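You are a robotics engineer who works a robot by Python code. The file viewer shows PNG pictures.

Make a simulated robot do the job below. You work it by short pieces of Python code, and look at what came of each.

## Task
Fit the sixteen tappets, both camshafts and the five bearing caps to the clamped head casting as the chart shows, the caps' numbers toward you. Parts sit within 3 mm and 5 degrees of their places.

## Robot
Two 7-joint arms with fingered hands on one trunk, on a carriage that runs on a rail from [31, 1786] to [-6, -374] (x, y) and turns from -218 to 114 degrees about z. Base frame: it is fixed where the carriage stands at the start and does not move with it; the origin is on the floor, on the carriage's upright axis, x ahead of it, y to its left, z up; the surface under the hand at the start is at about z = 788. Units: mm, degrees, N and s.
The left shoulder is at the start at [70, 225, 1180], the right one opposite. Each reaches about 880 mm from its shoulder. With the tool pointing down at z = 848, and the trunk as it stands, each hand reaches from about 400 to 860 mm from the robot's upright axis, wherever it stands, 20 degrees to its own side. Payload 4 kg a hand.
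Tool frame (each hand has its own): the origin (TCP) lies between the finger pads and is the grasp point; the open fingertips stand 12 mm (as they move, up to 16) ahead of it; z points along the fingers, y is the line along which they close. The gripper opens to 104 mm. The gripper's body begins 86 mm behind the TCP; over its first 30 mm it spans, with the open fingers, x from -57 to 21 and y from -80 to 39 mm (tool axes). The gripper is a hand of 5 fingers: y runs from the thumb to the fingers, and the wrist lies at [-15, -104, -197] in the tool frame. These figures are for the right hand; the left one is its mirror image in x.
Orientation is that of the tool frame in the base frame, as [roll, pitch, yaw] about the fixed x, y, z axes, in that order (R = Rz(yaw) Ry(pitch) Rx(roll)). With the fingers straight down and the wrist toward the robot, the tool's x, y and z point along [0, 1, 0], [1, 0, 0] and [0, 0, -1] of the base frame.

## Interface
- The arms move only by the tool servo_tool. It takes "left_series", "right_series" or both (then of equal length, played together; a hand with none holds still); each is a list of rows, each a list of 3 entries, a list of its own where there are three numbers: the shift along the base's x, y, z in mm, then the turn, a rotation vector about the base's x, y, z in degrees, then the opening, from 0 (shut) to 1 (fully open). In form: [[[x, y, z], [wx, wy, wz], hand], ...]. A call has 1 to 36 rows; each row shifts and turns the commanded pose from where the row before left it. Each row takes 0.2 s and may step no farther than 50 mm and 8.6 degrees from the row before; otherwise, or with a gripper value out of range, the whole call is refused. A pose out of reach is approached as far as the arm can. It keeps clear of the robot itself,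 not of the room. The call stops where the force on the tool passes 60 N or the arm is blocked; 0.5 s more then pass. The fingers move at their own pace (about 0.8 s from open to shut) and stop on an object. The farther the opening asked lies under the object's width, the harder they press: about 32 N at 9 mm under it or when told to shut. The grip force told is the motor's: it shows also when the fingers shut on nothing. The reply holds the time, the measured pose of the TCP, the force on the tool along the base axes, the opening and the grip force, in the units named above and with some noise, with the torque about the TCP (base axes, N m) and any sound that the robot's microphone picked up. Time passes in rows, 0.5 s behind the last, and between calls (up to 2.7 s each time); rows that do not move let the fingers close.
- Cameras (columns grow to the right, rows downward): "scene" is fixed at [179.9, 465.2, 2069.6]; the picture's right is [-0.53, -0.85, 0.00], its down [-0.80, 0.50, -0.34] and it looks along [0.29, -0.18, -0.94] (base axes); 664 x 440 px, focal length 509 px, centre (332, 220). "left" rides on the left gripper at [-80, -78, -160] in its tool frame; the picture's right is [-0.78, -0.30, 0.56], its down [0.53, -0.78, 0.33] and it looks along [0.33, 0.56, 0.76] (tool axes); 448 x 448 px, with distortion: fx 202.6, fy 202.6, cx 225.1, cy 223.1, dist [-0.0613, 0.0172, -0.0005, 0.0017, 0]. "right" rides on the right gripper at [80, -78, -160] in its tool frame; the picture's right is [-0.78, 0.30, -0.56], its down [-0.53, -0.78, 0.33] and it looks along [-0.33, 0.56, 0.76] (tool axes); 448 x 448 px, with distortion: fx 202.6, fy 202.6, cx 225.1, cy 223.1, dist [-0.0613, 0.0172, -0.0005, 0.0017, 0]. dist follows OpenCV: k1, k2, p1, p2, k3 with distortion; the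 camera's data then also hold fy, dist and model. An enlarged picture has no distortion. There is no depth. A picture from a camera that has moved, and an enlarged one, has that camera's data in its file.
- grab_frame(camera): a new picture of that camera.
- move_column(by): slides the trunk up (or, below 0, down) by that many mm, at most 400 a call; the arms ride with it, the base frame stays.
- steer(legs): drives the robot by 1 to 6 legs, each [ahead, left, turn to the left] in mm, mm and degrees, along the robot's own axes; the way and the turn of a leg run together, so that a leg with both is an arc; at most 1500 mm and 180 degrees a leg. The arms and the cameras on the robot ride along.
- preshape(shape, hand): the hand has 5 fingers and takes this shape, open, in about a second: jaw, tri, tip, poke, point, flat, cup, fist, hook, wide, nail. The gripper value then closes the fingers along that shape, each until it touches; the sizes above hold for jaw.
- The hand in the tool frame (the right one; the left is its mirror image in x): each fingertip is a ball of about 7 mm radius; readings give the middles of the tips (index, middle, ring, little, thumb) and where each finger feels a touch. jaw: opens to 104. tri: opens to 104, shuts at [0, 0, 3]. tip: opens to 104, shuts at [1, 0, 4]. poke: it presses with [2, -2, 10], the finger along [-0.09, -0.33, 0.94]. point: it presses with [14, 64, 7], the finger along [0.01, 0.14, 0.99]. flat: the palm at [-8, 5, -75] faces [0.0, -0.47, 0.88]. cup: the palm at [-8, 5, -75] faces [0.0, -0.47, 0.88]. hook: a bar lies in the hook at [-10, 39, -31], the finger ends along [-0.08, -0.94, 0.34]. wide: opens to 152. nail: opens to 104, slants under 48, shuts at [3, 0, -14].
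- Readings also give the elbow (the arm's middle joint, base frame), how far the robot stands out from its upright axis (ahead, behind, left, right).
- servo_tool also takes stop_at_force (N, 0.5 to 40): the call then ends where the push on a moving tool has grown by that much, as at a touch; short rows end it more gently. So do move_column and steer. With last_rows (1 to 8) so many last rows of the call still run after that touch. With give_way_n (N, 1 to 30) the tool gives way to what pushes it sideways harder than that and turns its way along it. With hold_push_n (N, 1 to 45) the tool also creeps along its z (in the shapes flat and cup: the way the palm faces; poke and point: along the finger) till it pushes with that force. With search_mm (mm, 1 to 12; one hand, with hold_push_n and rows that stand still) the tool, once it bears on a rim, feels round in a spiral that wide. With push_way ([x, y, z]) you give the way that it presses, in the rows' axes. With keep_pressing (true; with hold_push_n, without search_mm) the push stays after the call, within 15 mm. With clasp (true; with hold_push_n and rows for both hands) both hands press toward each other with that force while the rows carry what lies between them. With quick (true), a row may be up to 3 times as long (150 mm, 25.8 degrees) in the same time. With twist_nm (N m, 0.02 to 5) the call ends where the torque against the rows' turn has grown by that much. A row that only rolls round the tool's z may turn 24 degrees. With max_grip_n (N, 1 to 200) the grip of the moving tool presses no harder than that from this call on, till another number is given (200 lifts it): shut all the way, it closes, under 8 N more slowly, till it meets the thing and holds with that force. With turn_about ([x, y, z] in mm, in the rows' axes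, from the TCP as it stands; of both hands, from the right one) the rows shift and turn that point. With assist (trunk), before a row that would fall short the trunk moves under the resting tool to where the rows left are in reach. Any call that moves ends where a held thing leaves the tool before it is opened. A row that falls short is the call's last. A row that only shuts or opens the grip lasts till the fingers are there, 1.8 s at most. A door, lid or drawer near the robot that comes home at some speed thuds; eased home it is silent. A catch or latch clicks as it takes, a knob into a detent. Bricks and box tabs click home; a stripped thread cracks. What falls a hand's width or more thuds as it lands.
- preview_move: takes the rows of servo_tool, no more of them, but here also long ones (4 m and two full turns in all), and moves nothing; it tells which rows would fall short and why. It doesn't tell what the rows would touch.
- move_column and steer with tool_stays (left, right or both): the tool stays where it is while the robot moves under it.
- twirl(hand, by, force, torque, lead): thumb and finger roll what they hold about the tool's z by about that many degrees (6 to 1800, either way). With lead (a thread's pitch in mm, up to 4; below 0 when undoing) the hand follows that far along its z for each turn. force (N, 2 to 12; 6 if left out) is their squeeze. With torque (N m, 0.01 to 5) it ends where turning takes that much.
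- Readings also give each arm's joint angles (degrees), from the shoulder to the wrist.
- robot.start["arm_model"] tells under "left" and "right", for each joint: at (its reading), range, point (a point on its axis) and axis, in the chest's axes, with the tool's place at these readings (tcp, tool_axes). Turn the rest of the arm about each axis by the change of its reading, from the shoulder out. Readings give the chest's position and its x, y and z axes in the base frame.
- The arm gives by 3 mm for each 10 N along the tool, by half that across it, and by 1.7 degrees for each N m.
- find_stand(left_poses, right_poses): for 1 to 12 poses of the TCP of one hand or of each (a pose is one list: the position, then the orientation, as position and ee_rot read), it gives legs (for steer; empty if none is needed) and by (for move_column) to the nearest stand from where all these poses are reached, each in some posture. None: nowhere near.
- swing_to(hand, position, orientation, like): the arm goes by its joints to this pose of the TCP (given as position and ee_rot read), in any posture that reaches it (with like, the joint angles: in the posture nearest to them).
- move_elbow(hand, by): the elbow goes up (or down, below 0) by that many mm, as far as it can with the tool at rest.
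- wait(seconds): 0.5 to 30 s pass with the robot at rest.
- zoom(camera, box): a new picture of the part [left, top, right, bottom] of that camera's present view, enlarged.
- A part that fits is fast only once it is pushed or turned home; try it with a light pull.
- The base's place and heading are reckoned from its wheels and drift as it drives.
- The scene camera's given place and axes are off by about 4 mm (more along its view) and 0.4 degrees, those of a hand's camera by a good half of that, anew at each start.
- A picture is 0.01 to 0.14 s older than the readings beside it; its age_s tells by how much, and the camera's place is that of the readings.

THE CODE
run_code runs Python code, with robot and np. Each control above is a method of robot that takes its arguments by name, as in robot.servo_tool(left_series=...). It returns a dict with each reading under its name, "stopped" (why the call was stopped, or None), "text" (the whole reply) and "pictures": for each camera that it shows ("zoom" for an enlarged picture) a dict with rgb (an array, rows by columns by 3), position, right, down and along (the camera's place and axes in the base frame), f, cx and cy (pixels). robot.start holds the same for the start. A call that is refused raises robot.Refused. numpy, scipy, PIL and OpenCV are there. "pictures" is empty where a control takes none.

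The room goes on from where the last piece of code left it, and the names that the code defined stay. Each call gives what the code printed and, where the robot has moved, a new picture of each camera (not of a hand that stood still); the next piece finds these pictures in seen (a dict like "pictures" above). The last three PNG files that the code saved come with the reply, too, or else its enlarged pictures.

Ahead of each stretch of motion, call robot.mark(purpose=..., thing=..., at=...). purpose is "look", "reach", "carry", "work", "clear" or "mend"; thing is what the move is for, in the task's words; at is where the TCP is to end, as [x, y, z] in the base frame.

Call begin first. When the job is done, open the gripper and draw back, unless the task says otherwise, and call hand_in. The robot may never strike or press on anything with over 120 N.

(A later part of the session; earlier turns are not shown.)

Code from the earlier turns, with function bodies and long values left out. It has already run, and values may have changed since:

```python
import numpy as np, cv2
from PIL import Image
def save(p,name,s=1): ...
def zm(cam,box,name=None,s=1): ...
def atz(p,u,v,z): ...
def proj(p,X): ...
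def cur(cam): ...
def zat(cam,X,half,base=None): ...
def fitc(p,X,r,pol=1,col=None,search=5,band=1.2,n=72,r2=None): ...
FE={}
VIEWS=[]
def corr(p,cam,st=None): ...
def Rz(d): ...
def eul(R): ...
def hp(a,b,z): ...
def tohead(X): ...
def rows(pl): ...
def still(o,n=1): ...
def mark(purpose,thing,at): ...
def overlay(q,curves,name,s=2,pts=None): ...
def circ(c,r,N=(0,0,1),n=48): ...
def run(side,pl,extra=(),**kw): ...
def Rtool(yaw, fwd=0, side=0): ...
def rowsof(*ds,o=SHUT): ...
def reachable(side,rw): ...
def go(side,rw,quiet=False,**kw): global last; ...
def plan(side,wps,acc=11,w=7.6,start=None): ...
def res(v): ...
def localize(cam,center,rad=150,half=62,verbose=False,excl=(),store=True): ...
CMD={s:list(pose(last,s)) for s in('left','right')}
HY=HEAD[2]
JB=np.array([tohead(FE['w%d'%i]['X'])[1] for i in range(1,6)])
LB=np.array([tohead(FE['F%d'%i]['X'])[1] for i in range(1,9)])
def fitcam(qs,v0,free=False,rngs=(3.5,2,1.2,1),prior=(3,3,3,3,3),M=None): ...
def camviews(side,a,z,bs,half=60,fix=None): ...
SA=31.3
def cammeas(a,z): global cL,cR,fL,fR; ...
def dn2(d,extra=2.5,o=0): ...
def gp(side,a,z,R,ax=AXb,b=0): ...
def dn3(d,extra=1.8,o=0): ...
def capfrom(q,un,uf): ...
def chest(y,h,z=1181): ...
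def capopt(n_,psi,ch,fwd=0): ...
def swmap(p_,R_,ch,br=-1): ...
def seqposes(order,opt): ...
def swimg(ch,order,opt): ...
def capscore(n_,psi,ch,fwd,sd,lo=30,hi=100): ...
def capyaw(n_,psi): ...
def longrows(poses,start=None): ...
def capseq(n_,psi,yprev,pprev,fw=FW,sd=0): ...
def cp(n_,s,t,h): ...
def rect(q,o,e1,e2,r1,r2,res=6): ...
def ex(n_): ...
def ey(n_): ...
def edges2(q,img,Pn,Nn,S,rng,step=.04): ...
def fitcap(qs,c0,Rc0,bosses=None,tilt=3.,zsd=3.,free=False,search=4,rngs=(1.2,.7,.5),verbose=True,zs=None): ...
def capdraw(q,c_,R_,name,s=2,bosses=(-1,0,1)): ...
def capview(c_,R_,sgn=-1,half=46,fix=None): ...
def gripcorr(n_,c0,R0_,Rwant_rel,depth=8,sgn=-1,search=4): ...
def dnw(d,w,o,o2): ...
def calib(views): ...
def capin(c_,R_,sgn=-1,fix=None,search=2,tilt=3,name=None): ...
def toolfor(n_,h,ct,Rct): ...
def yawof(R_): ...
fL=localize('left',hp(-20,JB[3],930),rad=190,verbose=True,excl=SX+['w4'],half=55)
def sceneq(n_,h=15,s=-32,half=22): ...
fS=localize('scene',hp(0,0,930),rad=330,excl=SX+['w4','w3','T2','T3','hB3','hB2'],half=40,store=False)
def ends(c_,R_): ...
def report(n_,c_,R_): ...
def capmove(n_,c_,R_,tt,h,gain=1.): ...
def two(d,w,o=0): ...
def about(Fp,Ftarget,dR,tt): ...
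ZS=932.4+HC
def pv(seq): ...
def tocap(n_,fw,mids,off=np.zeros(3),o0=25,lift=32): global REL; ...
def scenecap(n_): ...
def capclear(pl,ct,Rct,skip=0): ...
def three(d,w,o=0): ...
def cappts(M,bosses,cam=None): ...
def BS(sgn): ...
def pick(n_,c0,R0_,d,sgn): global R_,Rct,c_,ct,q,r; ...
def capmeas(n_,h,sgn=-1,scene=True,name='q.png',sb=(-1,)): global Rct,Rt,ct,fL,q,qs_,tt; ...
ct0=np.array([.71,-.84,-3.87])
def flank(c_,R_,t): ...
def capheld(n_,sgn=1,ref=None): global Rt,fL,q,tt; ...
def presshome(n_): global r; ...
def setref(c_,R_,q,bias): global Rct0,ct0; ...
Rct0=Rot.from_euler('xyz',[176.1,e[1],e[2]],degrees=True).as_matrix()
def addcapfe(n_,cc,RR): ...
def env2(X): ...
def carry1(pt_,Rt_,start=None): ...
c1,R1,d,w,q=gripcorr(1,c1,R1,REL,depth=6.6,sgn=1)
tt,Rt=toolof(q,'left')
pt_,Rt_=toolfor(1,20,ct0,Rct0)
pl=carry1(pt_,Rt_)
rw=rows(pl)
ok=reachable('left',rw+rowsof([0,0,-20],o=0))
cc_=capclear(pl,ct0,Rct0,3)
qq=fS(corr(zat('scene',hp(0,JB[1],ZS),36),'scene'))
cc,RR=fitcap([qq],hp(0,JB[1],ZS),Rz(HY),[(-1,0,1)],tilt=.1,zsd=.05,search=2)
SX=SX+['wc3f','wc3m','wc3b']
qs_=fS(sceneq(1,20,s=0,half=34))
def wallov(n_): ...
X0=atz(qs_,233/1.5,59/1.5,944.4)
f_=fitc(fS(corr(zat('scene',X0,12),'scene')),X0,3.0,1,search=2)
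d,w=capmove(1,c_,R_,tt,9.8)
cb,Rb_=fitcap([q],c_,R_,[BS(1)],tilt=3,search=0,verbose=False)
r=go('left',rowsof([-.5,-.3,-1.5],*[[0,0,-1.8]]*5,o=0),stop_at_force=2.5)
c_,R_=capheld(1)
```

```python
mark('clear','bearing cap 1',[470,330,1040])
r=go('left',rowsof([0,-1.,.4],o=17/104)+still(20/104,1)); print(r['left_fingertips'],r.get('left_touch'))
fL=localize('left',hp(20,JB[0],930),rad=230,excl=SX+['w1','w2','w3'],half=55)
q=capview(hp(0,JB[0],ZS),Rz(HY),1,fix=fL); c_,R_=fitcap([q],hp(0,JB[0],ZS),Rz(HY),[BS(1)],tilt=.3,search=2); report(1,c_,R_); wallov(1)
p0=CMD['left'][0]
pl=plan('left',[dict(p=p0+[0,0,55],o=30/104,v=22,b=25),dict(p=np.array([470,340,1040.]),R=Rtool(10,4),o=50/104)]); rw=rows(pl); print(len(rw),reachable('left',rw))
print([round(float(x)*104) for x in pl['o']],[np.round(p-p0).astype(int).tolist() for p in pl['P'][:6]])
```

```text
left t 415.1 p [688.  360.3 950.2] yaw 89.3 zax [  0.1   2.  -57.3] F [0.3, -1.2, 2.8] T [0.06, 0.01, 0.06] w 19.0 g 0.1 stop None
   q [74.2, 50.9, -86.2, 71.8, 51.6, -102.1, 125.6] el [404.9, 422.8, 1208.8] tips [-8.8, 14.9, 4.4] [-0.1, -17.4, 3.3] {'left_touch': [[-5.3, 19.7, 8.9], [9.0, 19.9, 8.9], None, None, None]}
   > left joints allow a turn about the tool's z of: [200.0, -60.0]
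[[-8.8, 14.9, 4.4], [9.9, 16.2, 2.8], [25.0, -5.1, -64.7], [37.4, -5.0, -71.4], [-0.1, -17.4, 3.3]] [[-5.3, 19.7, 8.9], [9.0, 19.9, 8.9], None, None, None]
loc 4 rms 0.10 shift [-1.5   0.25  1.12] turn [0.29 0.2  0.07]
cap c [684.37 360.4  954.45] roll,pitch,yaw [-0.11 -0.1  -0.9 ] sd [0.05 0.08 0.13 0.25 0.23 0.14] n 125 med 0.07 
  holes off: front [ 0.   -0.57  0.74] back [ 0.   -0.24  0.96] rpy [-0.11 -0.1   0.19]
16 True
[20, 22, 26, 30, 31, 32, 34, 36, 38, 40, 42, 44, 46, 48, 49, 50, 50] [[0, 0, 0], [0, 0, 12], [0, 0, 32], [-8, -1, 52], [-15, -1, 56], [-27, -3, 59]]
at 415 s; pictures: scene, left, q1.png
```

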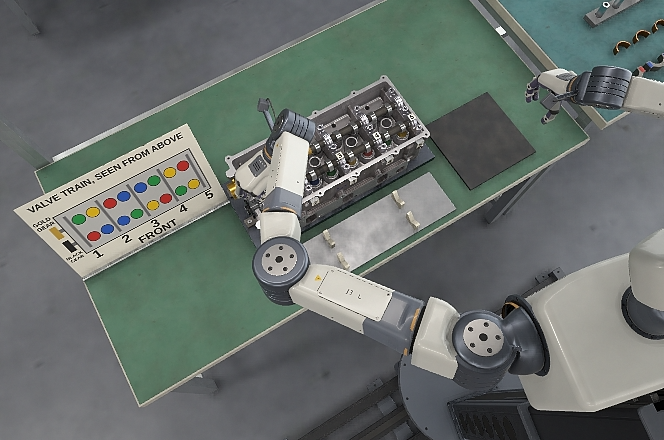

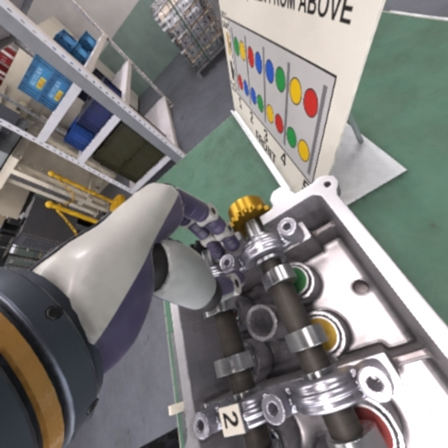

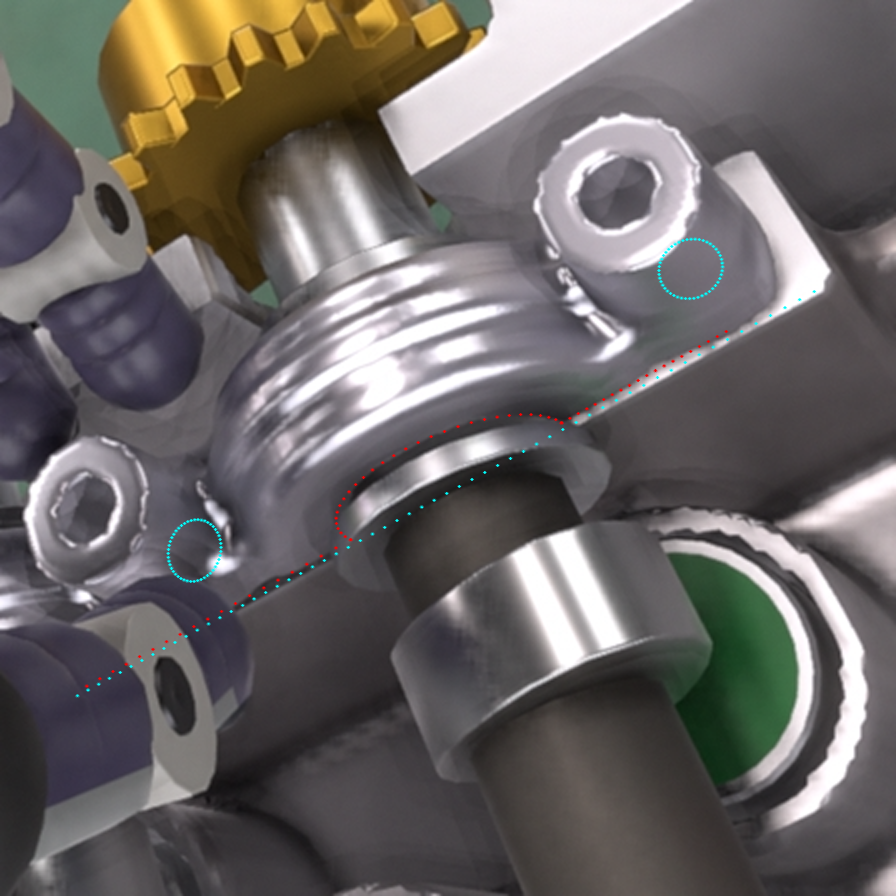

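```python
r=run('left',pl); DONE=[1,2,3,4,5]
fL=localize('left',hp(0,100,930),rad=330,excl=SX+['w%d'%k for k in DONE]+['wc2f','wc2m','wc2b'],half=45,verbose=False); print(list(VIEWS[-1]['obs']))
fS=localize('scene',hp(0,0,930),rad=330,excl=SX+['w%d'%k for k in DONE]+['wc2f','wc2m','wc2b'],half=40,store=False)
bL=fL(corr(cur('left'),'left'))
for n_ in range(1,6):
    qs=[fS(corr(zat('scene',hp(0,JB[n_-1],ZS),36),'scene'))]; bs=[(-1,0,1)]
    uv=proj(bL,hp(0,JB[n_-1],ZS))[0]
    if 40<uv[0]<420 and 30<uv[1]<420: qs.append(fL(corr(zat('left',hp(0,JB[n_-1],ZS),45,base=bL),'left'))); bs.append((-1,0,1))
    cc,RR=fitcap(qs,hp(0,JB[n_-1],ZS),Rz(HY),bs,tilt=2,zsd=3,search=2,verbose=False); print('cap',n_,len(qs),'views',end=''); report(n_,cc,RR)
zm('scene',[215,60,440,230],'s.png',2); save(cur('left'),'l.png',2)
```

```text
left t 418.8 p [ 470.   340.5 1042.1] yaw 9.9 zax [ -3.6  -0.7 -57.2] F [-0.1, -0.1, 0.5] T [0.01, 0.01, 0.0] w 48.2 g 0.0 stop None
   q [77.3, 102.9, -84.1, 138.2, 56.1, -68.9, 68.5] el [161.6, 575.6, 1281.5] tips [-9.3, 32.0, 4.5] [0.2, -33.9, 3.2] {}
   > left joints allow a turn about the tool's z of: [230.0, -60.0]
   err [0.  0.5 2.1] [-0.  -0.3 -0.1] 16 rows
loc 8 rms 0.05 shift [1.35 2.17 0.24] turn [-0.02  0.01  0.11]
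['T1', 'T2', 'hB2', 'hF2', 'T3', 'hB3', 'hF3', 'hBL']
loc 13 rms 0.14 shift [ 0.07 -0.08 -0.24] turn [-0.03 -0.   -0.02]
cap 1 2 views  holes off: front [-0.05 -0.95  0.81] back [-0.06 -0.2   0.38] rpy [-0.73  0.2   0.38]
cap 2 2 views  holes off: front [-0.39 -0.97  0.87] back [-0.39 -0.95  0.4 ] rpy [-0.38  0.22  0.05]
cap 3 2 views  holes off: front [0.4  0.47 0.58] back [ 0.4  -0.67  0.29] rpy [-0.74  0.13 -0.48]
cap 4 1 views  holes off: front [ 1.46 -0.53 -2.53] back [ 1.46 -1.69 -2.27] rpy [ 0.03 -0.12 -0.49]
cap 5 1 views  holes off: front [ 0.31 -0.7  -2.04] back [ 0.31 -1.75 -2.04] rpy [ 0.18 -0.   -0.43]
at 419 s; pictures: scene, left, s.png, l.png
```

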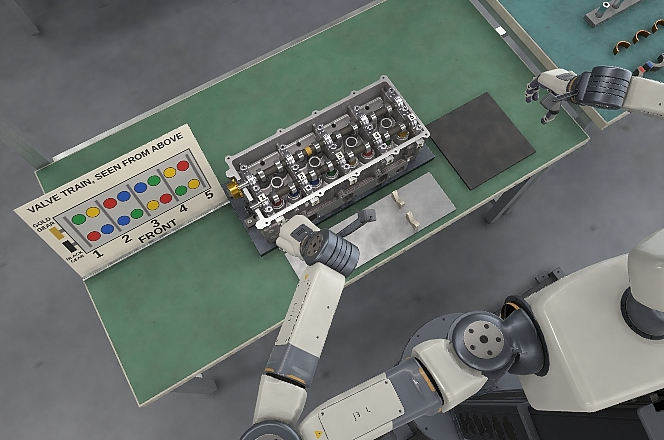

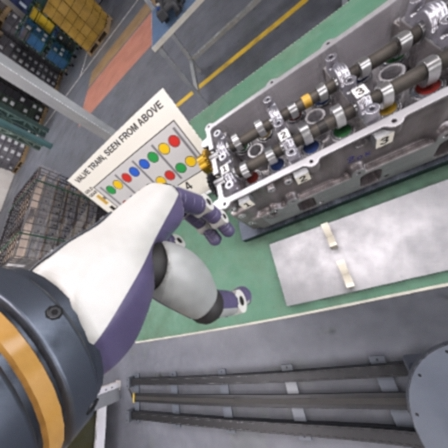

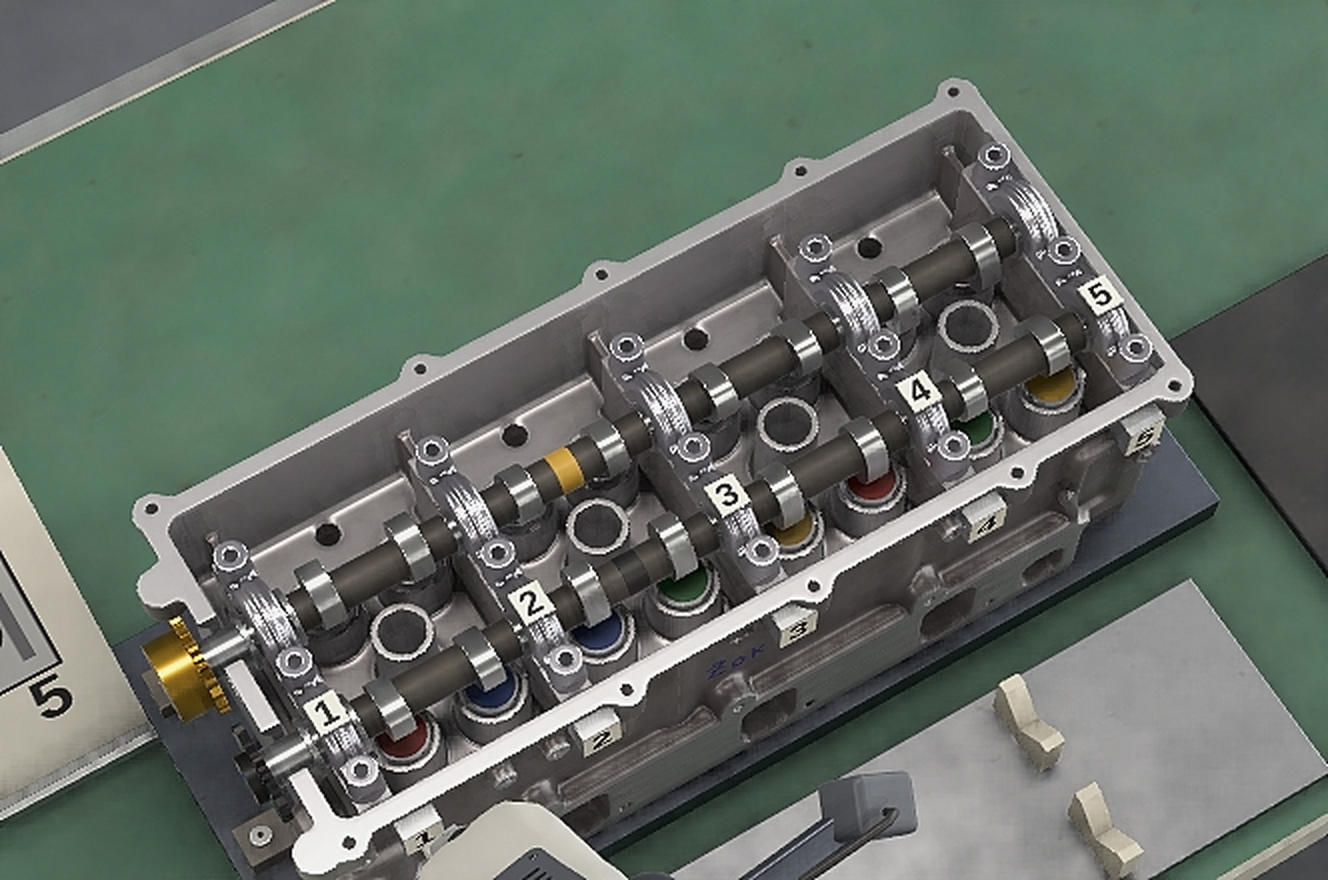

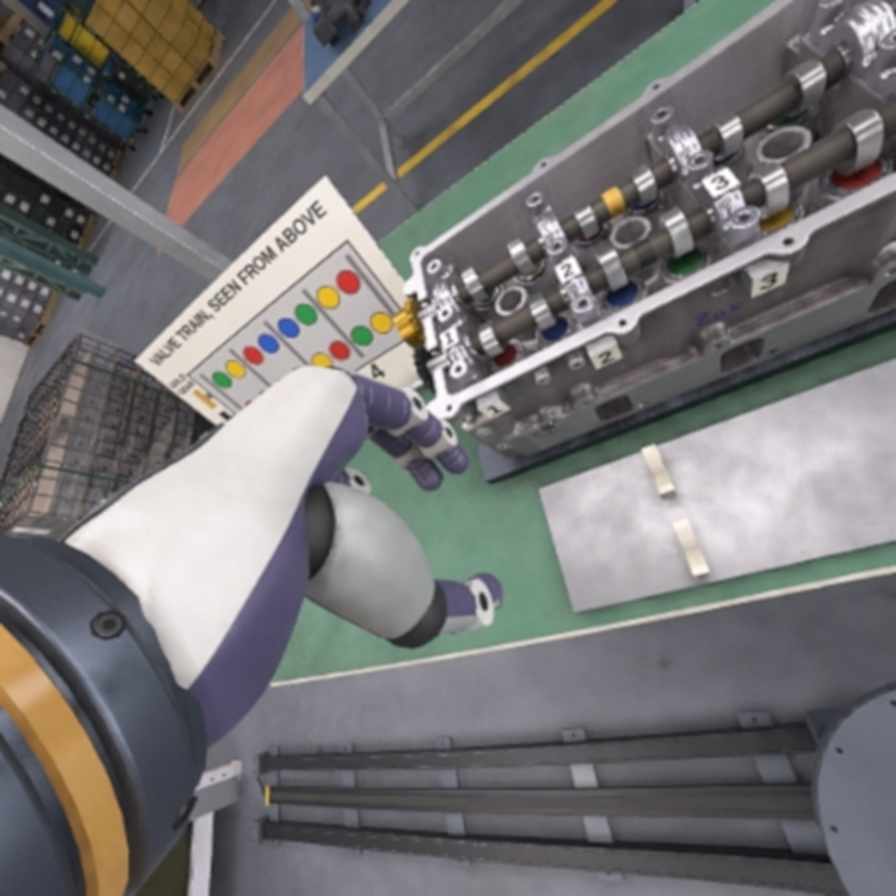

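```python
for a in(SA,-SA):
    V=[fS(q_) for q_ in camviews('scene',a,932,[160,55,-55,-160],half=24)]+camviews('left',a,932,[160,55,-30],half=40,fix=fL)
    fitcam(V,[a,0,932,0,0],prior=(2,1,2,1,1),rngs=(2,1.2,1))
ims=[]
for i,b in enumerate(LB):
    qq=fS(corr(zat('scene',hp(-39.5,b,912),14),'scene')); X=FE['sF%d'%(i+1)]['X']
    im=overlay(qq,[(circ(X,12.03,n=40),(255,255,255))],None,s=1); ims.append(im[20:420,152:512])
Image.fromarray(np.vstack([np.hstack(ims[:4]),np.hstack(ims[4:])]).astype(np.uint8)).save('t.png')
s0=robot.start['pictures']['scene']['rgb'].astype(np.uint8); s1=cur('scene')['rgb'].astype(np.uint8)
Image.fromarray(np.hstack([s0,s1])).resize((1992,660)).save('cmp.png')
zm('scene',[5,115,240,290],'chart.png',1.5)
```

```text
cam [ 31.48   0.62 931.78  -0.14  -0.03] sd [0.08 0.04 0.11 0.1  0.13] n 250 med 0.12
cam [-31.68   0.74 931.87   0.02  -0.15] sd [0.08 0.04 0.13 0.1  0.15] n 233 med 0.15
at 419 s; pictures: t.png, cmp.png, chart.png
```

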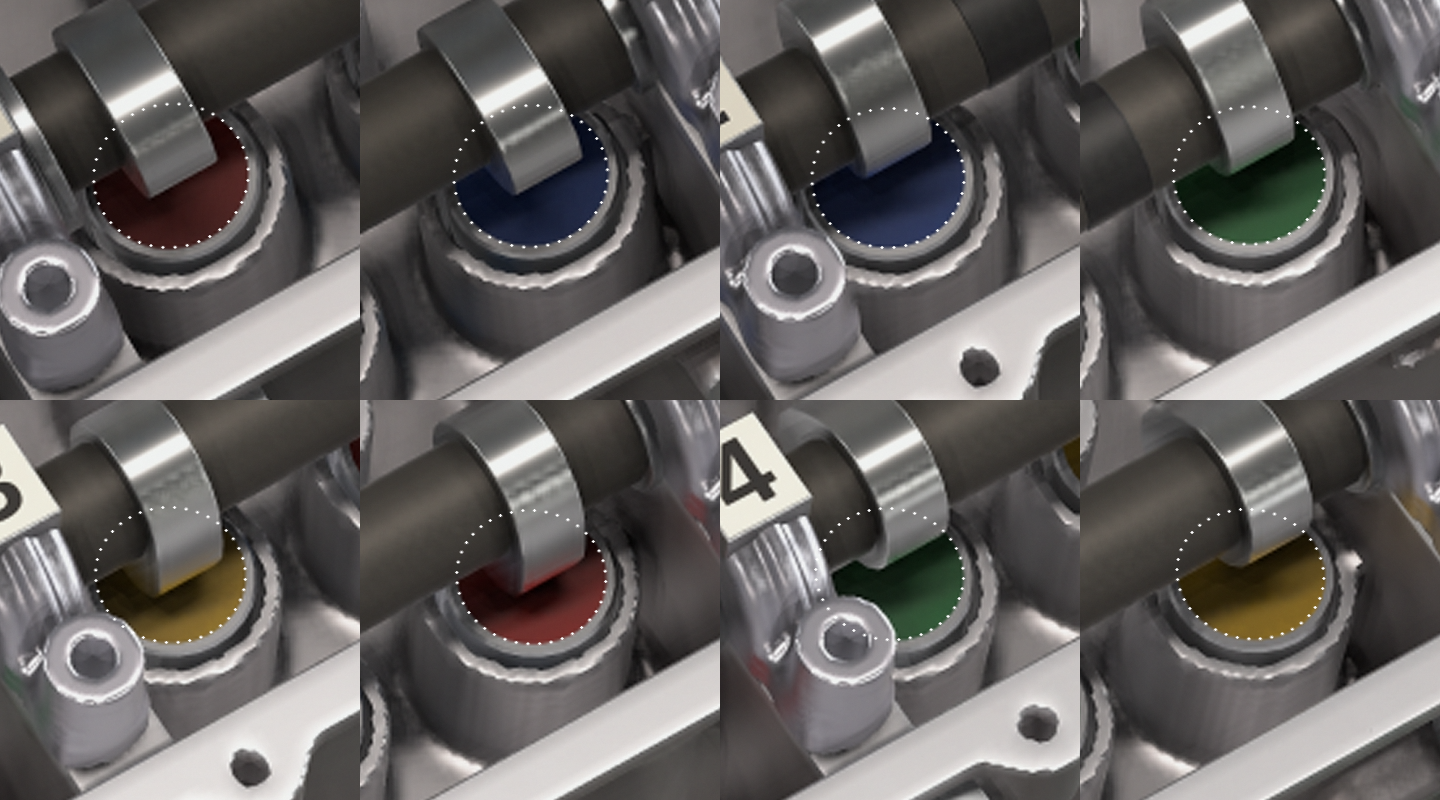

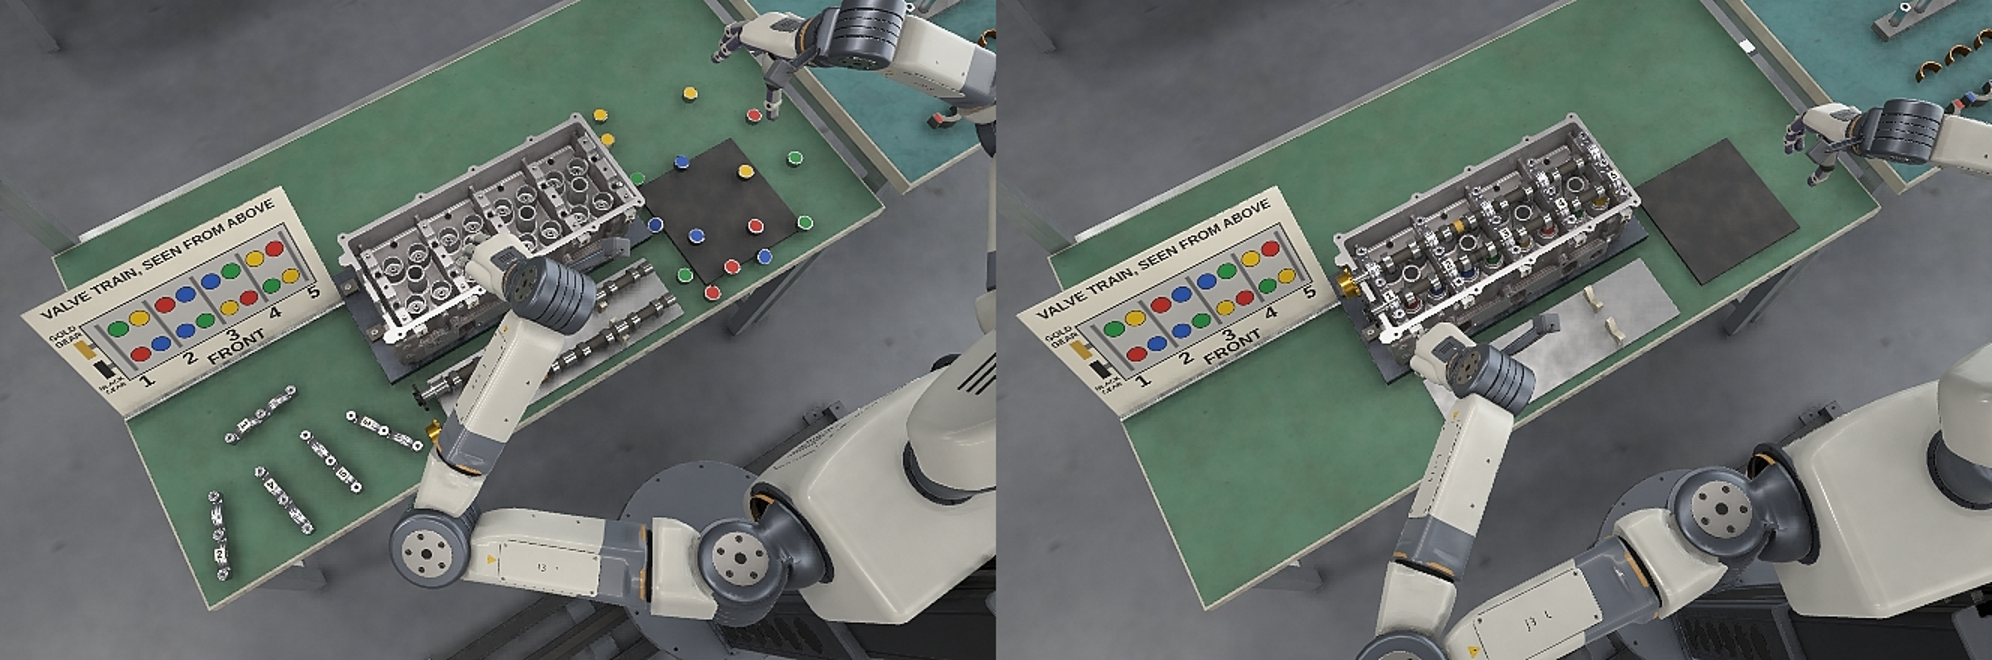

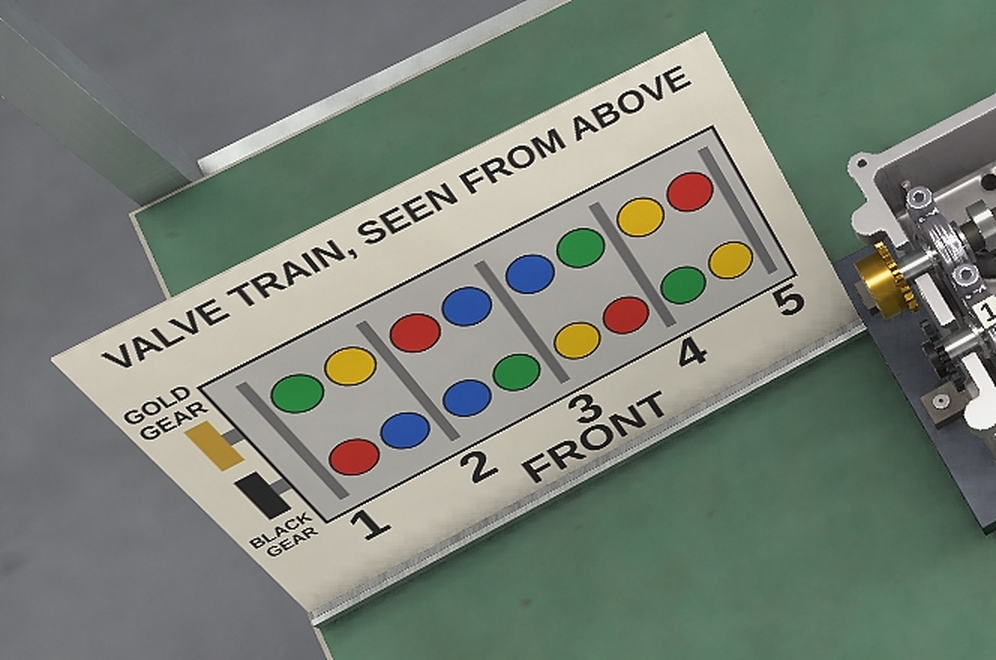

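Request:
hand_in()

```text
Handed in.
```

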